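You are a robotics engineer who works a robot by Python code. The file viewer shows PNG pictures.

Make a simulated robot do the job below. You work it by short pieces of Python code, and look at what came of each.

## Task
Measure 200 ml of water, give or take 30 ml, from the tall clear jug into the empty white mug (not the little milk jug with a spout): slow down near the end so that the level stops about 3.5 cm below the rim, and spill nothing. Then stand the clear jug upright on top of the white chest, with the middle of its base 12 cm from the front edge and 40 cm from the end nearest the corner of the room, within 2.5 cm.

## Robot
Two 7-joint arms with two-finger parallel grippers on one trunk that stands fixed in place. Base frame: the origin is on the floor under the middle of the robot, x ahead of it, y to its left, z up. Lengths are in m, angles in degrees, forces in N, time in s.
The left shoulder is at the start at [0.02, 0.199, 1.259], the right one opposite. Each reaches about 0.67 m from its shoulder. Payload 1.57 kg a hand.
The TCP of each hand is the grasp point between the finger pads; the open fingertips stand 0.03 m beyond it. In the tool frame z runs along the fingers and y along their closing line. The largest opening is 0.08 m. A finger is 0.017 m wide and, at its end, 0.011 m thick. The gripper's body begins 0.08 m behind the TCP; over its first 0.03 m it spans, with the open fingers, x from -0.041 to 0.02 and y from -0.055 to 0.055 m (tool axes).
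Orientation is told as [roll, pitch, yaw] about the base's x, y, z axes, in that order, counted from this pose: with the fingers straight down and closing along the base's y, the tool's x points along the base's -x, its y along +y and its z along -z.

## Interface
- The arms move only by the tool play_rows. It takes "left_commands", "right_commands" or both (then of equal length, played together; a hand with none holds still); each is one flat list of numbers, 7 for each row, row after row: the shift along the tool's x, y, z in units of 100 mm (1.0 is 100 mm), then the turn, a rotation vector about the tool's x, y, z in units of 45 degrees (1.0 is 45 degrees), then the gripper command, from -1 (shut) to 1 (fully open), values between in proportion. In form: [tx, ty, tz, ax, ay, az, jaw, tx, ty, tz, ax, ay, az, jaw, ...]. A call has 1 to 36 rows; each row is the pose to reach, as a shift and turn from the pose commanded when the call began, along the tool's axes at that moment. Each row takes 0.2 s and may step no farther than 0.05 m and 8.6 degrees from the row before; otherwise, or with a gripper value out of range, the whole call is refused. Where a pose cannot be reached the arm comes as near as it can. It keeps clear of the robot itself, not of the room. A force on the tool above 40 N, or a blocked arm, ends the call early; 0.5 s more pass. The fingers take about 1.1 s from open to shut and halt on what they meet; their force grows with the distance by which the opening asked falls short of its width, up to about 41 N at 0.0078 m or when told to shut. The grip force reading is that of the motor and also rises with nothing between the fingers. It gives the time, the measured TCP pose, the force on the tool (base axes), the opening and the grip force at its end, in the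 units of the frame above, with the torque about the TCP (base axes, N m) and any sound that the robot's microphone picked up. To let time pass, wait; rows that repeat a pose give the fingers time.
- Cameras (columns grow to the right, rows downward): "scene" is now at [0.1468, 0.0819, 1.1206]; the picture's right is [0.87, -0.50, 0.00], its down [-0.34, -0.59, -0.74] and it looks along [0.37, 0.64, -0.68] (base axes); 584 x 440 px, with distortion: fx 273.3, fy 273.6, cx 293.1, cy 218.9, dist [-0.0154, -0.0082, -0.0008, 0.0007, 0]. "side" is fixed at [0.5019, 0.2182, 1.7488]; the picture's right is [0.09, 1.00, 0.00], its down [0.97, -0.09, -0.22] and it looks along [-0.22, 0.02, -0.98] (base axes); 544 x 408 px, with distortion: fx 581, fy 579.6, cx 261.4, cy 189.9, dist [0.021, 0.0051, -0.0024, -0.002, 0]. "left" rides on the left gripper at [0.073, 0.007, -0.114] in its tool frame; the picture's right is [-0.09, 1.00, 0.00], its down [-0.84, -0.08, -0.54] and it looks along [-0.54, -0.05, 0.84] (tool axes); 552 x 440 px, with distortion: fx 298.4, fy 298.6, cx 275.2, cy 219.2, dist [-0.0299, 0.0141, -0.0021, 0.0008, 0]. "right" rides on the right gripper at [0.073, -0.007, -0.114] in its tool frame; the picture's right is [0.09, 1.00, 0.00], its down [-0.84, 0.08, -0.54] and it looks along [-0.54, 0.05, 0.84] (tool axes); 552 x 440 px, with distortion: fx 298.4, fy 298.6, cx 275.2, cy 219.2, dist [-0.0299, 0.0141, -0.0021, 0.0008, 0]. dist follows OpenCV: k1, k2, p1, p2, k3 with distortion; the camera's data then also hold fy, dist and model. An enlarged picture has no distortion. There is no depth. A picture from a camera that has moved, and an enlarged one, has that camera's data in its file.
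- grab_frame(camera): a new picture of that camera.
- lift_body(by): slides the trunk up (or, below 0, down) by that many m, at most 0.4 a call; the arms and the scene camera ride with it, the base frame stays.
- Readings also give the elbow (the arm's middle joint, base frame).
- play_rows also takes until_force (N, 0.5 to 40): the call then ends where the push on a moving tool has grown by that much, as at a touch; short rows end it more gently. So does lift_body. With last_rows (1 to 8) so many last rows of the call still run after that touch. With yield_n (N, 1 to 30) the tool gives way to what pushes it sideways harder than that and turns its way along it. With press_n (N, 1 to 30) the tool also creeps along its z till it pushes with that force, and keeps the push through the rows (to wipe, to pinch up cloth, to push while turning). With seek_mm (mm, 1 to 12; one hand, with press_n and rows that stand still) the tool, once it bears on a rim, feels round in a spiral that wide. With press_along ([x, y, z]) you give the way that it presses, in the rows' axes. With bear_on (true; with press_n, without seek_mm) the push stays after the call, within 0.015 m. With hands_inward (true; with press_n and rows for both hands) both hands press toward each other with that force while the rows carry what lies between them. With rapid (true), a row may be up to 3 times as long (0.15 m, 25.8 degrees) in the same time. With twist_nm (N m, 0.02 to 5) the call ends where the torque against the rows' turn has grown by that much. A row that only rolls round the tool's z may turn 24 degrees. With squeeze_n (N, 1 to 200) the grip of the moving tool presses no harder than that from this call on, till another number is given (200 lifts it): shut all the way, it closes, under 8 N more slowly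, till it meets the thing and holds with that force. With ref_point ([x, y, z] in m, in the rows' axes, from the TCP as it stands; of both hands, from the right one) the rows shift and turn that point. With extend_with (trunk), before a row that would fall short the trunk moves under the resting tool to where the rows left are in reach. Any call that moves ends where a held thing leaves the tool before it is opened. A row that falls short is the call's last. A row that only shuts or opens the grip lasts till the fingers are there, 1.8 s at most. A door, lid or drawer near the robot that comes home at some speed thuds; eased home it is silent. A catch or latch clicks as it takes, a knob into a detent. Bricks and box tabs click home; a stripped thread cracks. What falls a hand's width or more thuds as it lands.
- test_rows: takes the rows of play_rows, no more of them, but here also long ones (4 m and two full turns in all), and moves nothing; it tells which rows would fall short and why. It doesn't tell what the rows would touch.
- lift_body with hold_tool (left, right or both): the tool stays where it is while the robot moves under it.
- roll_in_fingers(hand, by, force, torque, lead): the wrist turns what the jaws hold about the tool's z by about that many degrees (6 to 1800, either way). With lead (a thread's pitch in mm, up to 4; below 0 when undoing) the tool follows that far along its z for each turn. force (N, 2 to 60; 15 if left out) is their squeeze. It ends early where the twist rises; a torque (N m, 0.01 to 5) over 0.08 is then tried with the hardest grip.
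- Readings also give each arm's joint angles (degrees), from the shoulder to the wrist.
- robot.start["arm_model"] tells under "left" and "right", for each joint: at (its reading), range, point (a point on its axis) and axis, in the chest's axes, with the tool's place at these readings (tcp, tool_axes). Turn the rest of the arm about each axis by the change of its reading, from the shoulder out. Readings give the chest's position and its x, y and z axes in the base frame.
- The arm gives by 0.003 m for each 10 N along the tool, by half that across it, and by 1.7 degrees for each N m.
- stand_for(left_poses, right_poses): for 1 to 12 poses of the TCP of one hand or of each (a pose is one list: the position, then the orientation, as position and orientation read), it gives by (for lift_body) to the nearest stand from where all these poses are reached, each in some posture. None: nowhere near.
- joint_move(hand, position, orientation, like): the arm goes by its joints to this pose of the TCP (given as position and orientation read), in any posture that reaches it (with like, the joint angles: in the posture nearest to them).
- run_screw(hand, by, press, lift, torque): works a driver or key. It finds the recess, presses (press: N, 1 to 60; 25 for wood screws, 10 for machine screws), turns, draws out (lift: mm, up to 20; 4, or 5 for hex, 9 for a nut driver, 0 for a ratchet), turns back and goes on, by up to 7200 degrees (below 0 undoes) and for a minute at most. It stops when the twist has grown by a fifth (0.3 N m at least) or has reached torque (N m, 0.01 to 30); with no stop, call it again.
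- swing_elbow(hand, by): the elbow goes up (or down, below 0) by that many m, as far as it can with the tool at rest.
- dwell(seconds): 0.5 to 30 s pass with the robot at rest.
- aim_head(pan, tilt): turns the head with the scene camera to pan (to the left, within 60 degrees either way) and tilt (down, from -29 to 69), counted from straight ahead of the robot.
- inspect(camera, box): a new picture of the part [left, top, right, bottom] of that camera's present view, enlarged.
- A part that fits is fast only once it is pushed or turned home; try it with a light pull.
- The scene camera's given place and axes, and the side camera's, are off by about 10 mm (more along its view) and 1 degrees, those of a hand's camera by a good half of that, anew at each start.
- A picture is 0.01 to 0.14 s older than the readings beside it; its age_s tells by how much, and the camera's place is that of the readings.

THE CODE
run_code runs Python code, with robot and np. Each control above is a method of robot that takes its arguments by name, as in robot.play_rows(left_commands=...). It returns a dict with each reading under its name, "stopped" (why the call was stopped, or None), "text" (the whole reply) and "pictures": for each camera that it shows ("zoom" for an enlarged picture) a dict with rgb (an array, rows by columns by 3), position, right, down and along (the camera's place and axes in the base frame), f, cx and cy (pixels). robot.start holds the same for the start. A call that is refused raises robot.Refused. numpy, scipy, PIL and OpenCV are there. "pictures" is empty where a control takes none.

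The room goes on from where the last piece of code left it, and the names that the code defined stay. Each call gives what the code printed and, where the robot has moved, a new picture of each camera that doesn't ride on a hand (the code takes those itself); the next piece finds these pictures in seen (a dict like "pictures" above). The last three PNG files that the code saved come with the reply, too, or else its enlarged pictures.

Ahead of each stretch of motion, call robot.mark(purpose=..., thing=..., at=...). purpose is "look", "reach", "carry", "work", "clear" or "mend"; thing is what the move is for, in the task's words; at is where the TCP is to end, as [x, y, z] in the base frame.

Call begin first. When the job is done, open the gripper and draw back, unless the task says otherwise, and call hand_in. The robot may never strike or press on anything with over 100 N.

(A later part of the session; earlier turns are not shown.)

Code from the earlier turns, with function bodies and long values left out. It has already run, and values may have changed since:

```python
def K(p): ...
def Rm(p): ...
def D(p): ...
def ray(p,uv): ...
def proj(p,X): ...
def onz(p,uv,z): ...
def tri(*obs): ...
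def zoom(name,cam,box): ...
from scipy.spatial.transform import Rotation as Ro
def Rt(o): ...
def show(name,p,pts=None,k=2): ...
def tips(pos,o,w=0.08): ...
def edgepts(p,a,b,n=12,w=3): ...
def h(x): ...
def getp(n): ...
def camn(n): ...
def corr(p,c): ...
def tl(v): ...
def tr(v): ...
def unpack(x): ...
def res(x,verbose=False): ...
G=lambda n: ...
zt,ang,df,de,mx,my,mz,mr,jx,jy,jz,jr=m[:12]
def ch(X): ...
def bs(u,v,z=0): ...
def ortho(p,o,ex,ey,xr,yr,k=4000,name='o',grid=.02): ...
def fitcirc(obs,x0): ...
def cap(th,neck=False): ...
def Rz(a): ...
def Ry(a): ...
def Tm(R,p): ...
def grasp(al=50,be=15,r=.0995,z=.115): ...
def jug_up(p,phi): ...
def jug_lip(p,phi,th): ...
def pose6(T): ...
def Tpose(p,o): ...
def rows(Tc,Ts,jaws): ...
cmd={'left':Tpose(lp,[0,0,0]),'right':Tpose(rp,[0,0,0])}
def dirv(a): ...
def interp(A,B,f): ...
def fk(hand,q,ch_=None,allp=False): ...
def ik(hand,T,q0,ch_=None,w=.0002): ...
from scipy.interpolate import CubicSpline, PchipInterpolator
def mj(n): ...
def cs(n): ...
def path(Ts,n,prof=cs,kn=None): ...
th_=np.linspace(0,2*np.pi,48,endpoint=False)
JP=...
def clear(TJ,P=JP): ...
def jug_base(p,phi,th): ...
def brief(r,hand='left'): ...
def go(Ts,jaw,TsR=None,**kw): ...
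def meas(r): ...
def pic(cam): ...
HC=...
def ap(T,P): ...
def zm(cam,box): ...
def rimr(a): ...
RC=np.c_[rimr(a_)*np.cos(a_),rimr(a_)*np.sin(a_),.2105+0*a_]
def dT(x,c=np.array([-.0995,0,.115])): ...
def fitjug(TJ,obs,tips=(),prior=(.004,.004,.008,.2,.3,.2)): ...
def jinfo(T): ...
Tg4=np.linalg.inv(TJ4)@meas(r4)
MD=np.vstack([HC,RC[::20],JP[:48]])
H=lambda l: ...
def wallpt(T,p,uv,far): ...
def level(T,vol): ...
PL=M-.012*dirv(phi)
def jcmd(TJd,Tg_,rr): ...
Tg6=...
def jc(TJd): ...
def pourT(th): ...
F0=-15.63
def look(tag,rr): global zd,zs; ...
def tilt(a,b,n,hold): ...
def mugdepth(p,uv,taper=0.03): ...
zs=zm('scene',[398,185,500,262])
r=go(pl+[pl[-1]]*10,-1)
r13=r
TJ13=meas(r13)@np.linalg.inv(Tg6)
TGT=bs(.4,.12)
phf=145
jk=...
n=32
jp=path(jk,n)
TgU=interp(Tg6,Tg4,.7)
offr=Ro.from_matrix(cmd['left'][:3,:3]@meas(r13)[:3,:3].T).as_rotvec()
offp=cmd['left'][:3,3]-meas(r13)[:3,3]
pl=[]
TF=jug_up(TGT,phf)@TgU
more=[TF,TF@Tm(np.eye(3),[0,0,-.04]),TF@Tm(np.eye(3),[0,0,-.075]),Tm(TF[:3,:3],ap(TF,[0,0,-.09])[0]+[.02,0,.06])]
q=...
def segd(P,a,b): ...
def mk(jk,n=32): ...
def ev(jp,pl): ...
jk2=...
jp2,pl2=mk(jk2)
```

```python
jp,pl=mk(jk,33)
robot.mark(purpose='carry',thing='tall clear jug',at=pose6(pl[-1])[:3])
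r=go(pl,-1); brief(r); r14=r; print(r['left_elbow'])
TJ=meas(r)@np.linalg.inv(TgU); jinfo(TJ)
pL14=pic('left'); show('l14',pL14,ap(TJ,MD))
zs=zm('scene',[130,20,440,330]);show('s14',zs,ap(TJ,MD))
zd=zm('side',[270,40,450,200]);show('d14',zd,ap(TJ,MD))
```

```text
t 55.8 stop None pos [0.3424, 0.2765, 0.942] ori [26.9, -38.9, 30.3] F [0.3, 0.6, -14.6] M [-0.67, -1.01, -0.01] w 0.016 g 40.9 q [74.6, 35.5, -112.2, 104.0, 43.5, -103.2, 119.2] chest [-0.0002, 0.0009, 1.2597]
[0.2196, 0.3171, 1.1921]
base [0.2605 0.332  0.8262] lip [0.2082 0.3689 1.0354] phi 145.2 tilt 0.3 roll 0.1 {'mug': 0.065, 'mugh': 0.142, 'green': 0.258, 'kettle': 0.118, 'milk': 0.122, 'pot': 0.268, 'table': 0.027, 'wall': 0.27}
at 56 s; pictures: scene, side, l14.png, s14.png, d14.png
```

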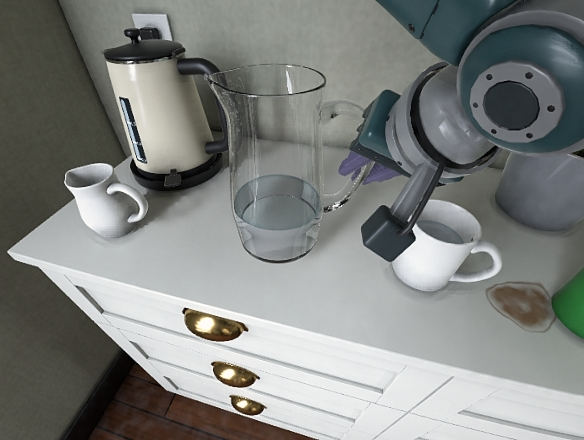

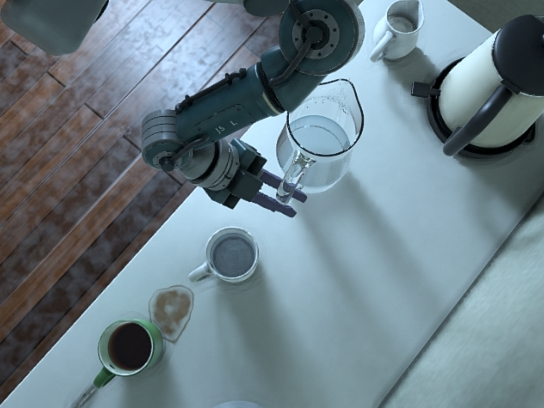

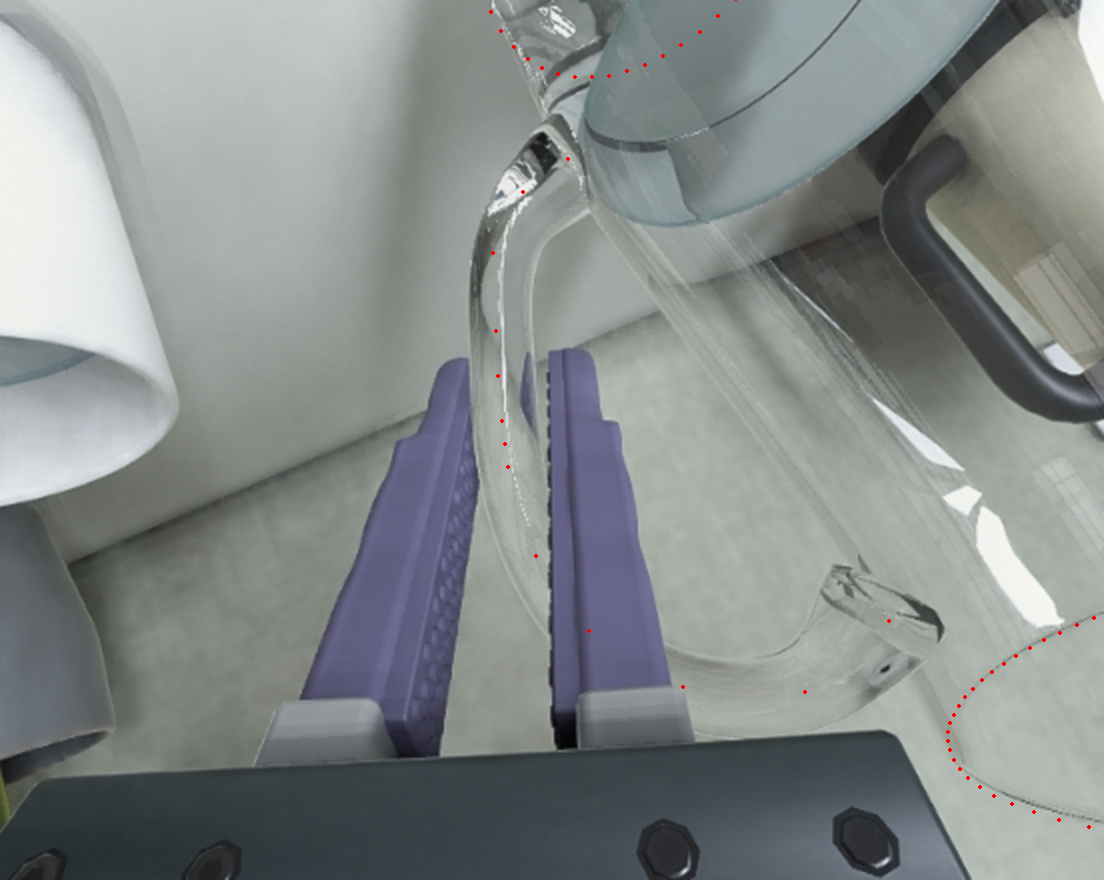

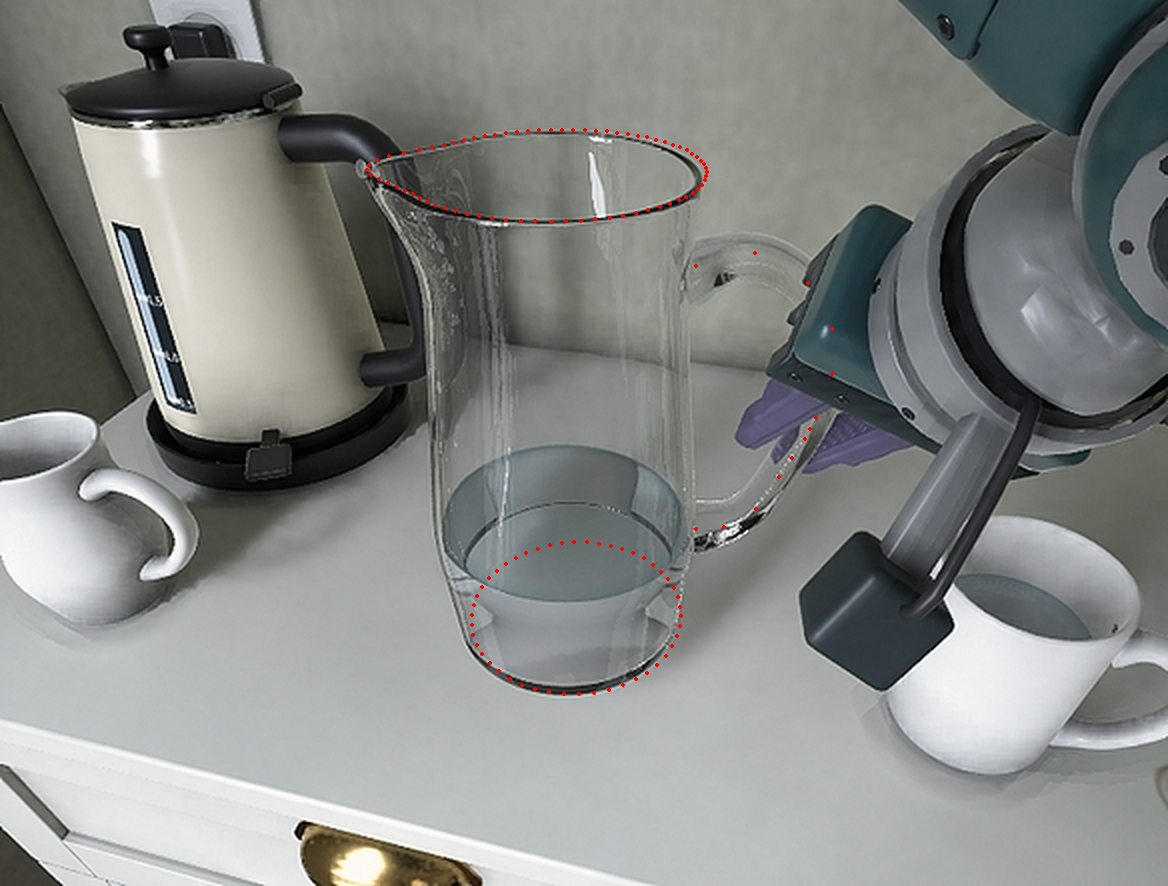

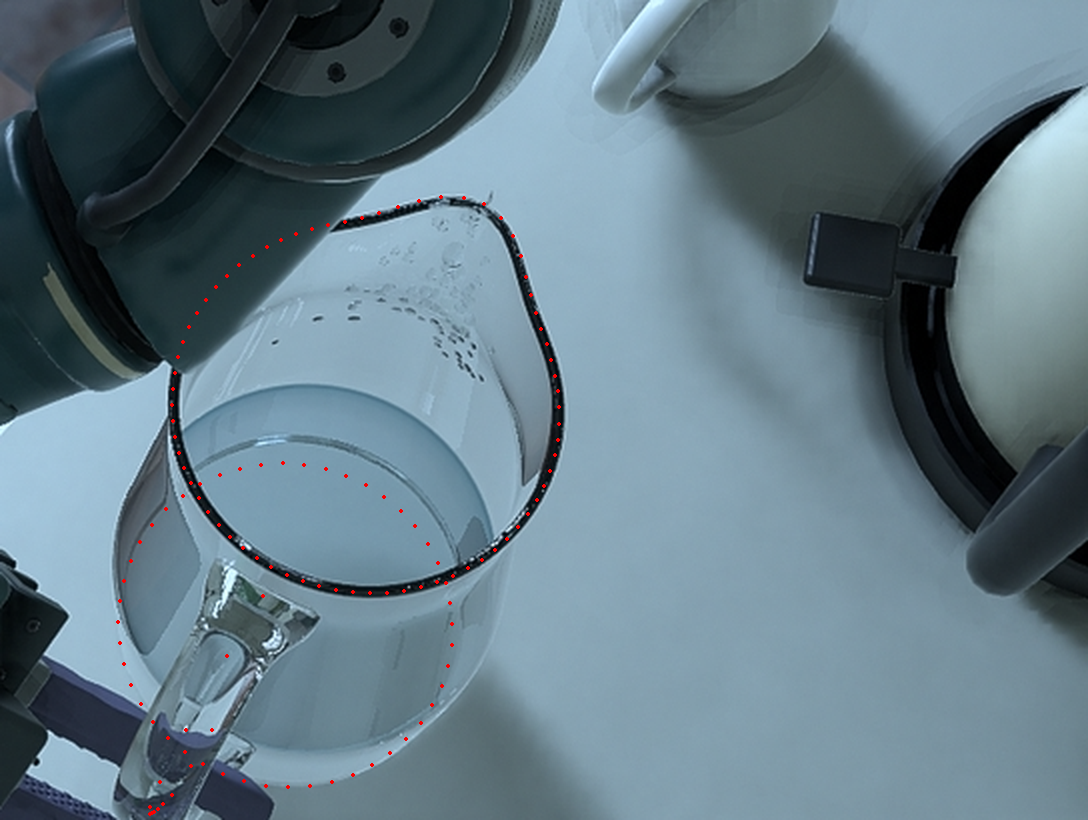

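```python
T1=cmd['left'].copy();T1[:3,3]+=np.r_[(TGT-TJ[:3,3])[:2],0]+[0,0,-.016]
T2=T1.copy();T2[2,3]-=.018
pl=[interp(cmd['left'],T1,f) for f in(.2,.47,.75,1)]+[interp(T1,T2,f) for f in np.arange(1,8)/7]
robot.mark(purpose='carry',thing='tall clear jug',at=pose6(interp(T1,T2,.65))[:3])
r=go(pl,-1,until_force=9); brief(r); r15=r
TJ=meas(r)@np.linalg.inv(TgU); jinfo(TJ); print(ch(TJ[:3,3]))
zs=zm('scene',[170,50,400,310]);show('s15',zs,ap(TJ,MD))
```

```text
t 58.4 stop stopped in row 11 (left hand): the force on the tool changed by as much as was asked; the commanded pose now lies on the row's line, as far along as the tool got pos [0.3402, 0.2782, 0.916] ori [27.7, -38.7, 30.2] F [-0.4, -1.0, -10.4] M [-0.68, -0.96, 0.02] w 0.0159 g 40.8 q [70.6, 33.6, -113.0, 98.8, 41.0, -100.3, 119.4] chest [0.0001, 0.0009, 1.2596]
base [0.2569 0.334  0.8013] lip [0.2062 0.3689 1.0112] phi 145.6 tilt -0.4 roll 0.0 {'mug': 0.059, 'mugh': 0.137, 'green': 0.257, 'kettle': 0.115, 'milk': 0.118, 'pot': 0.27, 'table': 0.002, 'wall': 0.271}
[0.3997 0.1189 0.0028]
at 58 s; pictures: scene, side, s15.png
```

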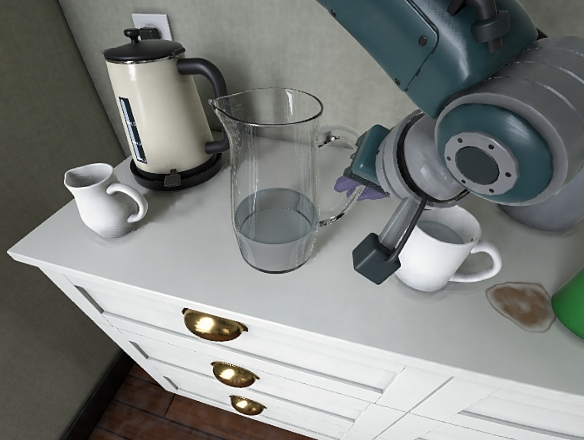

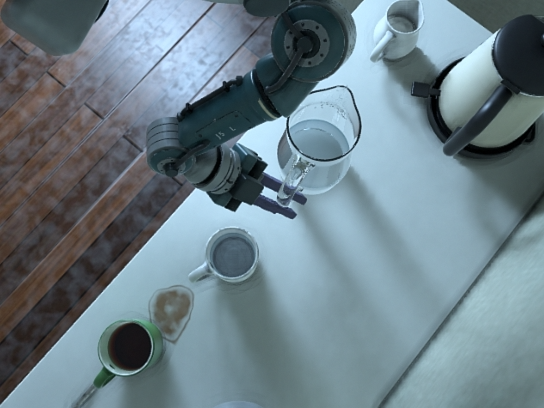

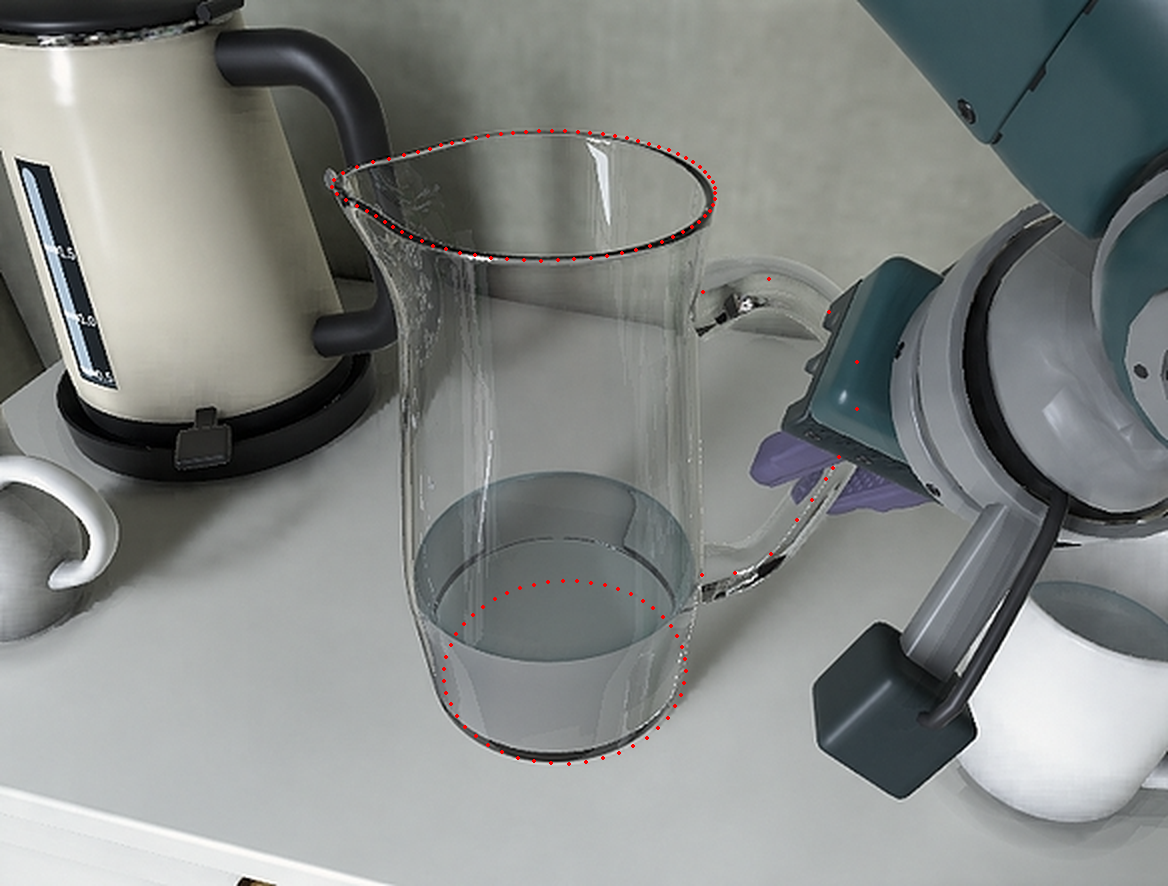

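```python
Ta=cmd['left'].copy();Ta[2,3]-=.0015
b1=Ta@Tm(np.eye(3),[0,0,-.035]);b2=Ta@Tm(np.eye(3),[0,0,-.068])
for dp,rot in(([.035,-.02,.085],[0,-8,-10]),([.045,-.02,.09],[0,-12,-15])):
    b3=Tm(Ro.from_euler('xyz',rot,degrees=True).as_matrix()@Ta[:3,:3],b2[:3,3]+dp)
    out=path([Ta,b1,b2,b3],14)
    print(np.round(pose6(b3),3),robot.test_rows(left_commands=rows(cmd['left'],out,0))['text'])
    q=np.array(r15['left_joint angles'])
    FP=np.array([[x,y,z] for x in(-.0085,.0085) for y in(-.031,-.016,.016,.031) for z in np.arange(-.08,.031,.01)])
    Wj=ap(TJ,np.vstack([JP,CubicSpline(np.arange(len(HC)),HC)(np.linspace(0,len(HC)-1,60))]))
    for T in out[1::2]:
        q,e=ik('left',T,q);ps=fk('left',q,allp=True)[1]
        print(np.round(q),T[:3,3].round(3),'wrist',ps[5].round(3),'finger-jug %.3f'%np.linalg.norm(ap(T,FP)[:,None]-Wj[None],axis=2).min(),'fore %.3f'%segd(Wj,ps[3],ps[5]))
```

```text
[  0.359   0.212   1.046  21.97  -45.482  24.05 ] every row is in reach
[  71.   33. -113.  100.   42. -102.  120.] [0.338 0.273 0.92 ] wrist [0.287 0.13  1.065] finger-jug 0.009 fore 0.128
[  72.   31. -111.  103.   44. -106.  122.] [0.332 0.257 0.936] wrist [0.281 0.114 1.081] finger-jug 0.009 fore 0.142
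[  73.   29. -108.  107.   48. -113.  125.] [0.324 0.233 0.959] wrist [0.272 0.09  1.105] finger-jug 0.017 fore 0.161
[  79.   27. -108.  111.   53. -115.  126.] [0.327 0.221 0.989] wrist [0.269 0.08  1.133] finger-jug 0.014 fore 0.184
[  85.   27. -109.  115.   54. -115.  126.] [0.338 0.214 1.017] wrist [0.265 0.078 1.159] finger-jug 0.032 fore 0.207
[  88.   29. -109.  118.   52. -115.  124.] [0.352 0.212 1.039] wrist [0.263 0.081 1.177] finger-jug 0.049 fore 0.220
[  90.   29. -109.  119.   52. -114.  122.] [0.359 0.212 1.046] wrist [0.264 0.084 1.183] finger-jug 0.058 fore 0.225
[  0.369   0.212   1.051  18.574 -48.748  21.539] every row is in reach
[  71.   33. -112.  100.   42. -102.  120.] [0.338 0.272 0.921] wrist [0.287 0.129 1.066] finger-jug 0.009 fore 0.129
[  72.   31. -111.  104.   44. -107.  122.] [0.332 0.255 0.938] wrist [0.28  0.112 1.083] finger-jug 0.009 fore 0.144
[  74.   28. -108.  108.   49. -113.  125.] [0.324 0.231 0.964] wrist [0.272 0.088 1.109] finger-jug 0.018 fore 0.163
[  80.   28. -109.  113.   52. -115.  126.] [0.329 0.22  0.994] wrist [0.267 0.081 1.138] finger-jug 0.017 fore 0.188
[  85.   29. -109.  118.   50. -115.  125.] [0.344 0.214 1.023] wrist [0.258 0.083 1.162] finger-jug 0.034 fore 0.207
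[  89.   31. -110.  122.   47. -113.  122.] [0.361 0.212 1.044] wrist [0.254 0.09  1.178] finger-jug 0.056 fore 0.218
[  90.   32. -110.  123.   45. -112.  121.] [0.369 0.212 1.051] wrist [0.254 0.095 1.183] finger-jug 0.066 fore 0.222
at 58 s; pictures: scene, side
```

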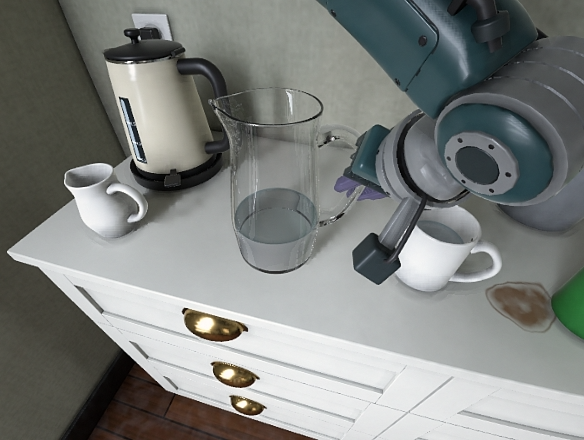

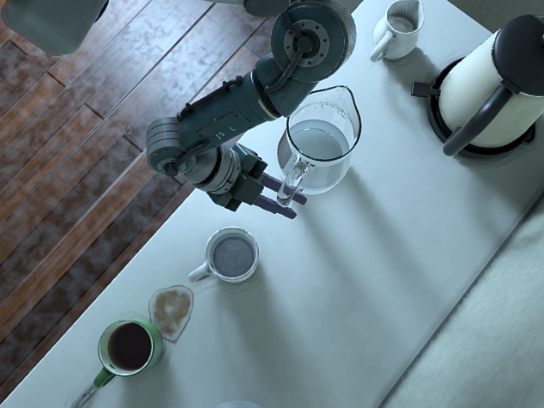

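```python
b2=Ta@Tm(np.eye(3),[0,0,-.082])
b3=Tm(Ro.from_euler('xyz',[0,-6,-14],degrees=True).as_matrix()@Ta[:3,:3],b2[:3,3]+[.045,-.02,.08])
out=path([Ta,b1,b2,b3],16)
jaw=np.interp(np.arange(16),[0,10,15],[-.17,-.17,1])
HP=CubicSpline(np.arange(len(HC)),HC)(np.linspace(0,len(HC)-1,60))
Wj=ap(TJ,np.vstack([JP]+[HP+[0,y,0] for y in(-.009,0,.009)]))
ds=[]
for T,j in zip(out,jaw):
    w=(j+1)*.02;FP=np.array([[x,sg*(w+y),z] for x in(-.0085,.0085) for sg in(-1,1) for y in(0,.014) for z in np.arange(-.08,.031,.005)])
    ds.append(round(float(np.linalg.norm(ap(T,FP)[:,None]-Wj[None],axis=2).min()),3))
print(ds)
t=robot.test_rows(left_commands=rows(cmd['left'],out,jaw))['text'];print(t)
if 'every row' in t and min(ds[8:])>.02:
    robot.mark(purpose='clear',thing='tall clear jug',at=pose6(b3)[:3])
    r=go([Ta]*5,[-.62,-.5,-.3,-.17,-.17]); brief(r)
    if r['stopped'] is None and r['left_width']>.03 and np.linalg.norm(r['left_contact_force'])<2.5:
        r=go(out,jaw); brief(r)
```

```text
[0.009, 0.009, 0.009, 0.009, 0.009, 0.012, 0.016, 0.019, 0.023, 0.031, 0.038, 0.045, 0.052, 0.059, 0.064, 0.064]
every row is in reach
t 61.0 stop None pos [0.3392, 0.2786, 0.9127] ori [27.3, -38.8, 29.9] F [-0.3, 0.8, 0.4] M [0.03, -0.01, 0.0] w 0.0327 g 0.0 q [70.1, 34.0, -113.2, 99.4, 40.1, -100.0, 119.8] chest [0.0, -0.001, 1.2593]
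t 64.8 stop None pos [0.3619, 0.2034, 1.0512] ori [23.1, -44.1, 19.0] F [0.4, 0.0, 0.1] M [-0.02, 0.03, -0.02] w 0.0801 g 0.0 q [95.9, 27.3, -114.6, 119.4, 55.0, -108.1, 121.5] chest [-0.0008, 0.0014, 1.2623]
at 65 s; pictures: scene, side
```

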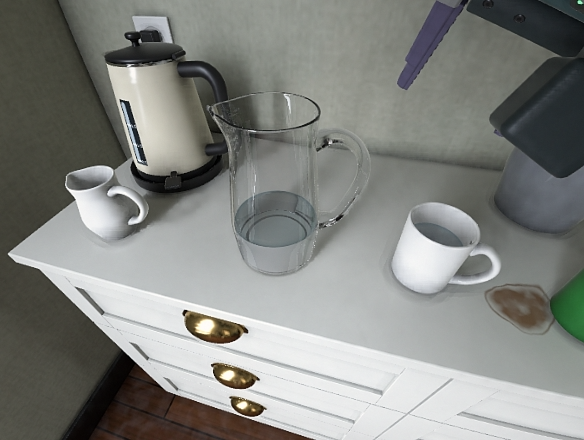

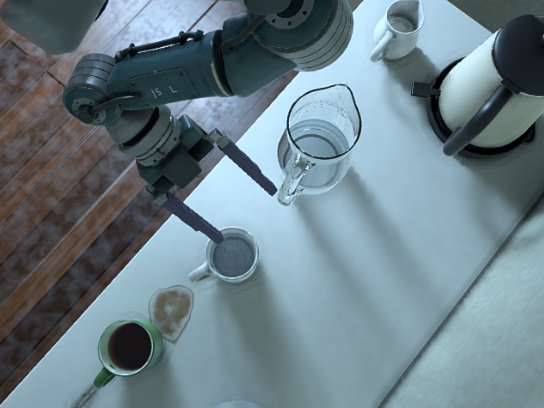

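```python
TJe=jug_up(TGT,145.6)
zs=zm('scene',[180,70,400,290]);show('s16',zs,ap(TJe,MD))
zd=zm('side',[140,70,380,340]);show('d16',zd,ap(TJe,RC[::20]))
zmg=zm('scene',[375,185,540,340]);show('m16',zmg,np.c_[mx+.0353*np.cos(th_),my+.0353*np.sin(th_),mz-.035+0*th_][:20])
```

```text
at 65 s; pictures: s16.png, d16.png, m16.png
```

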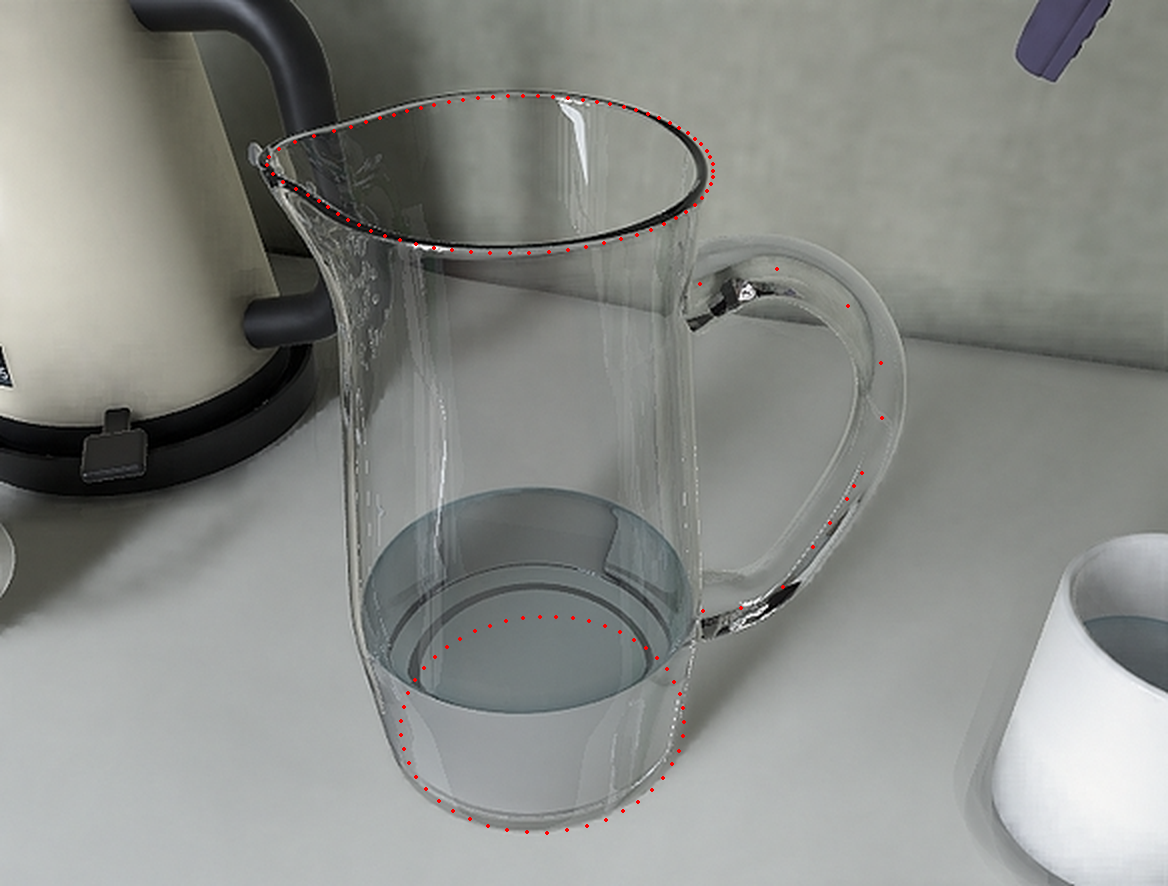

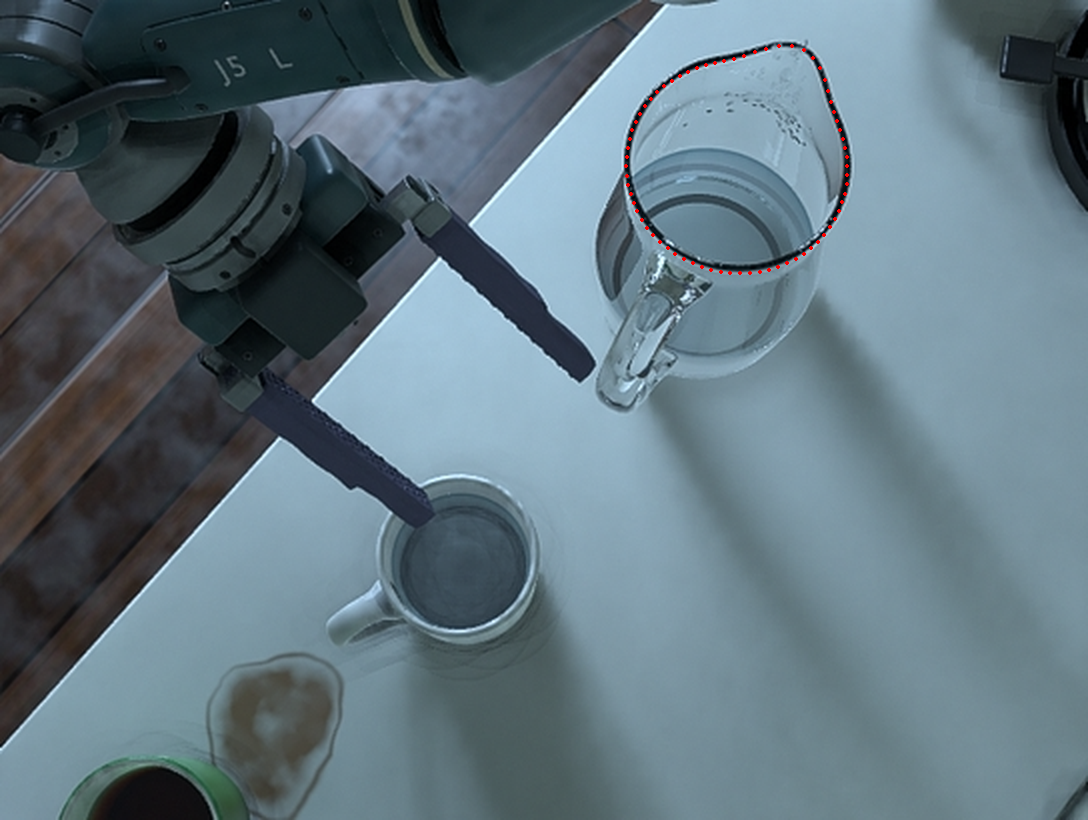

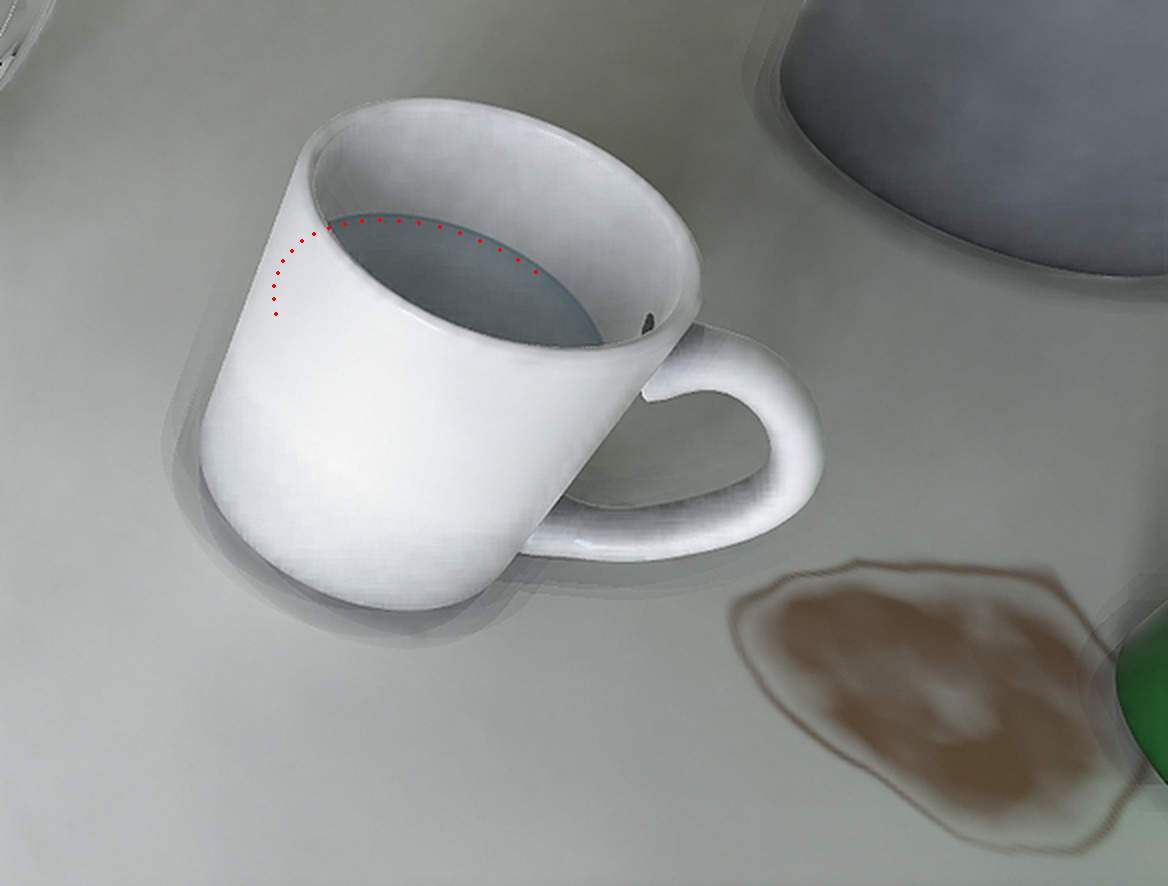

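Request:
hand_in()

```text
Handed in.
```

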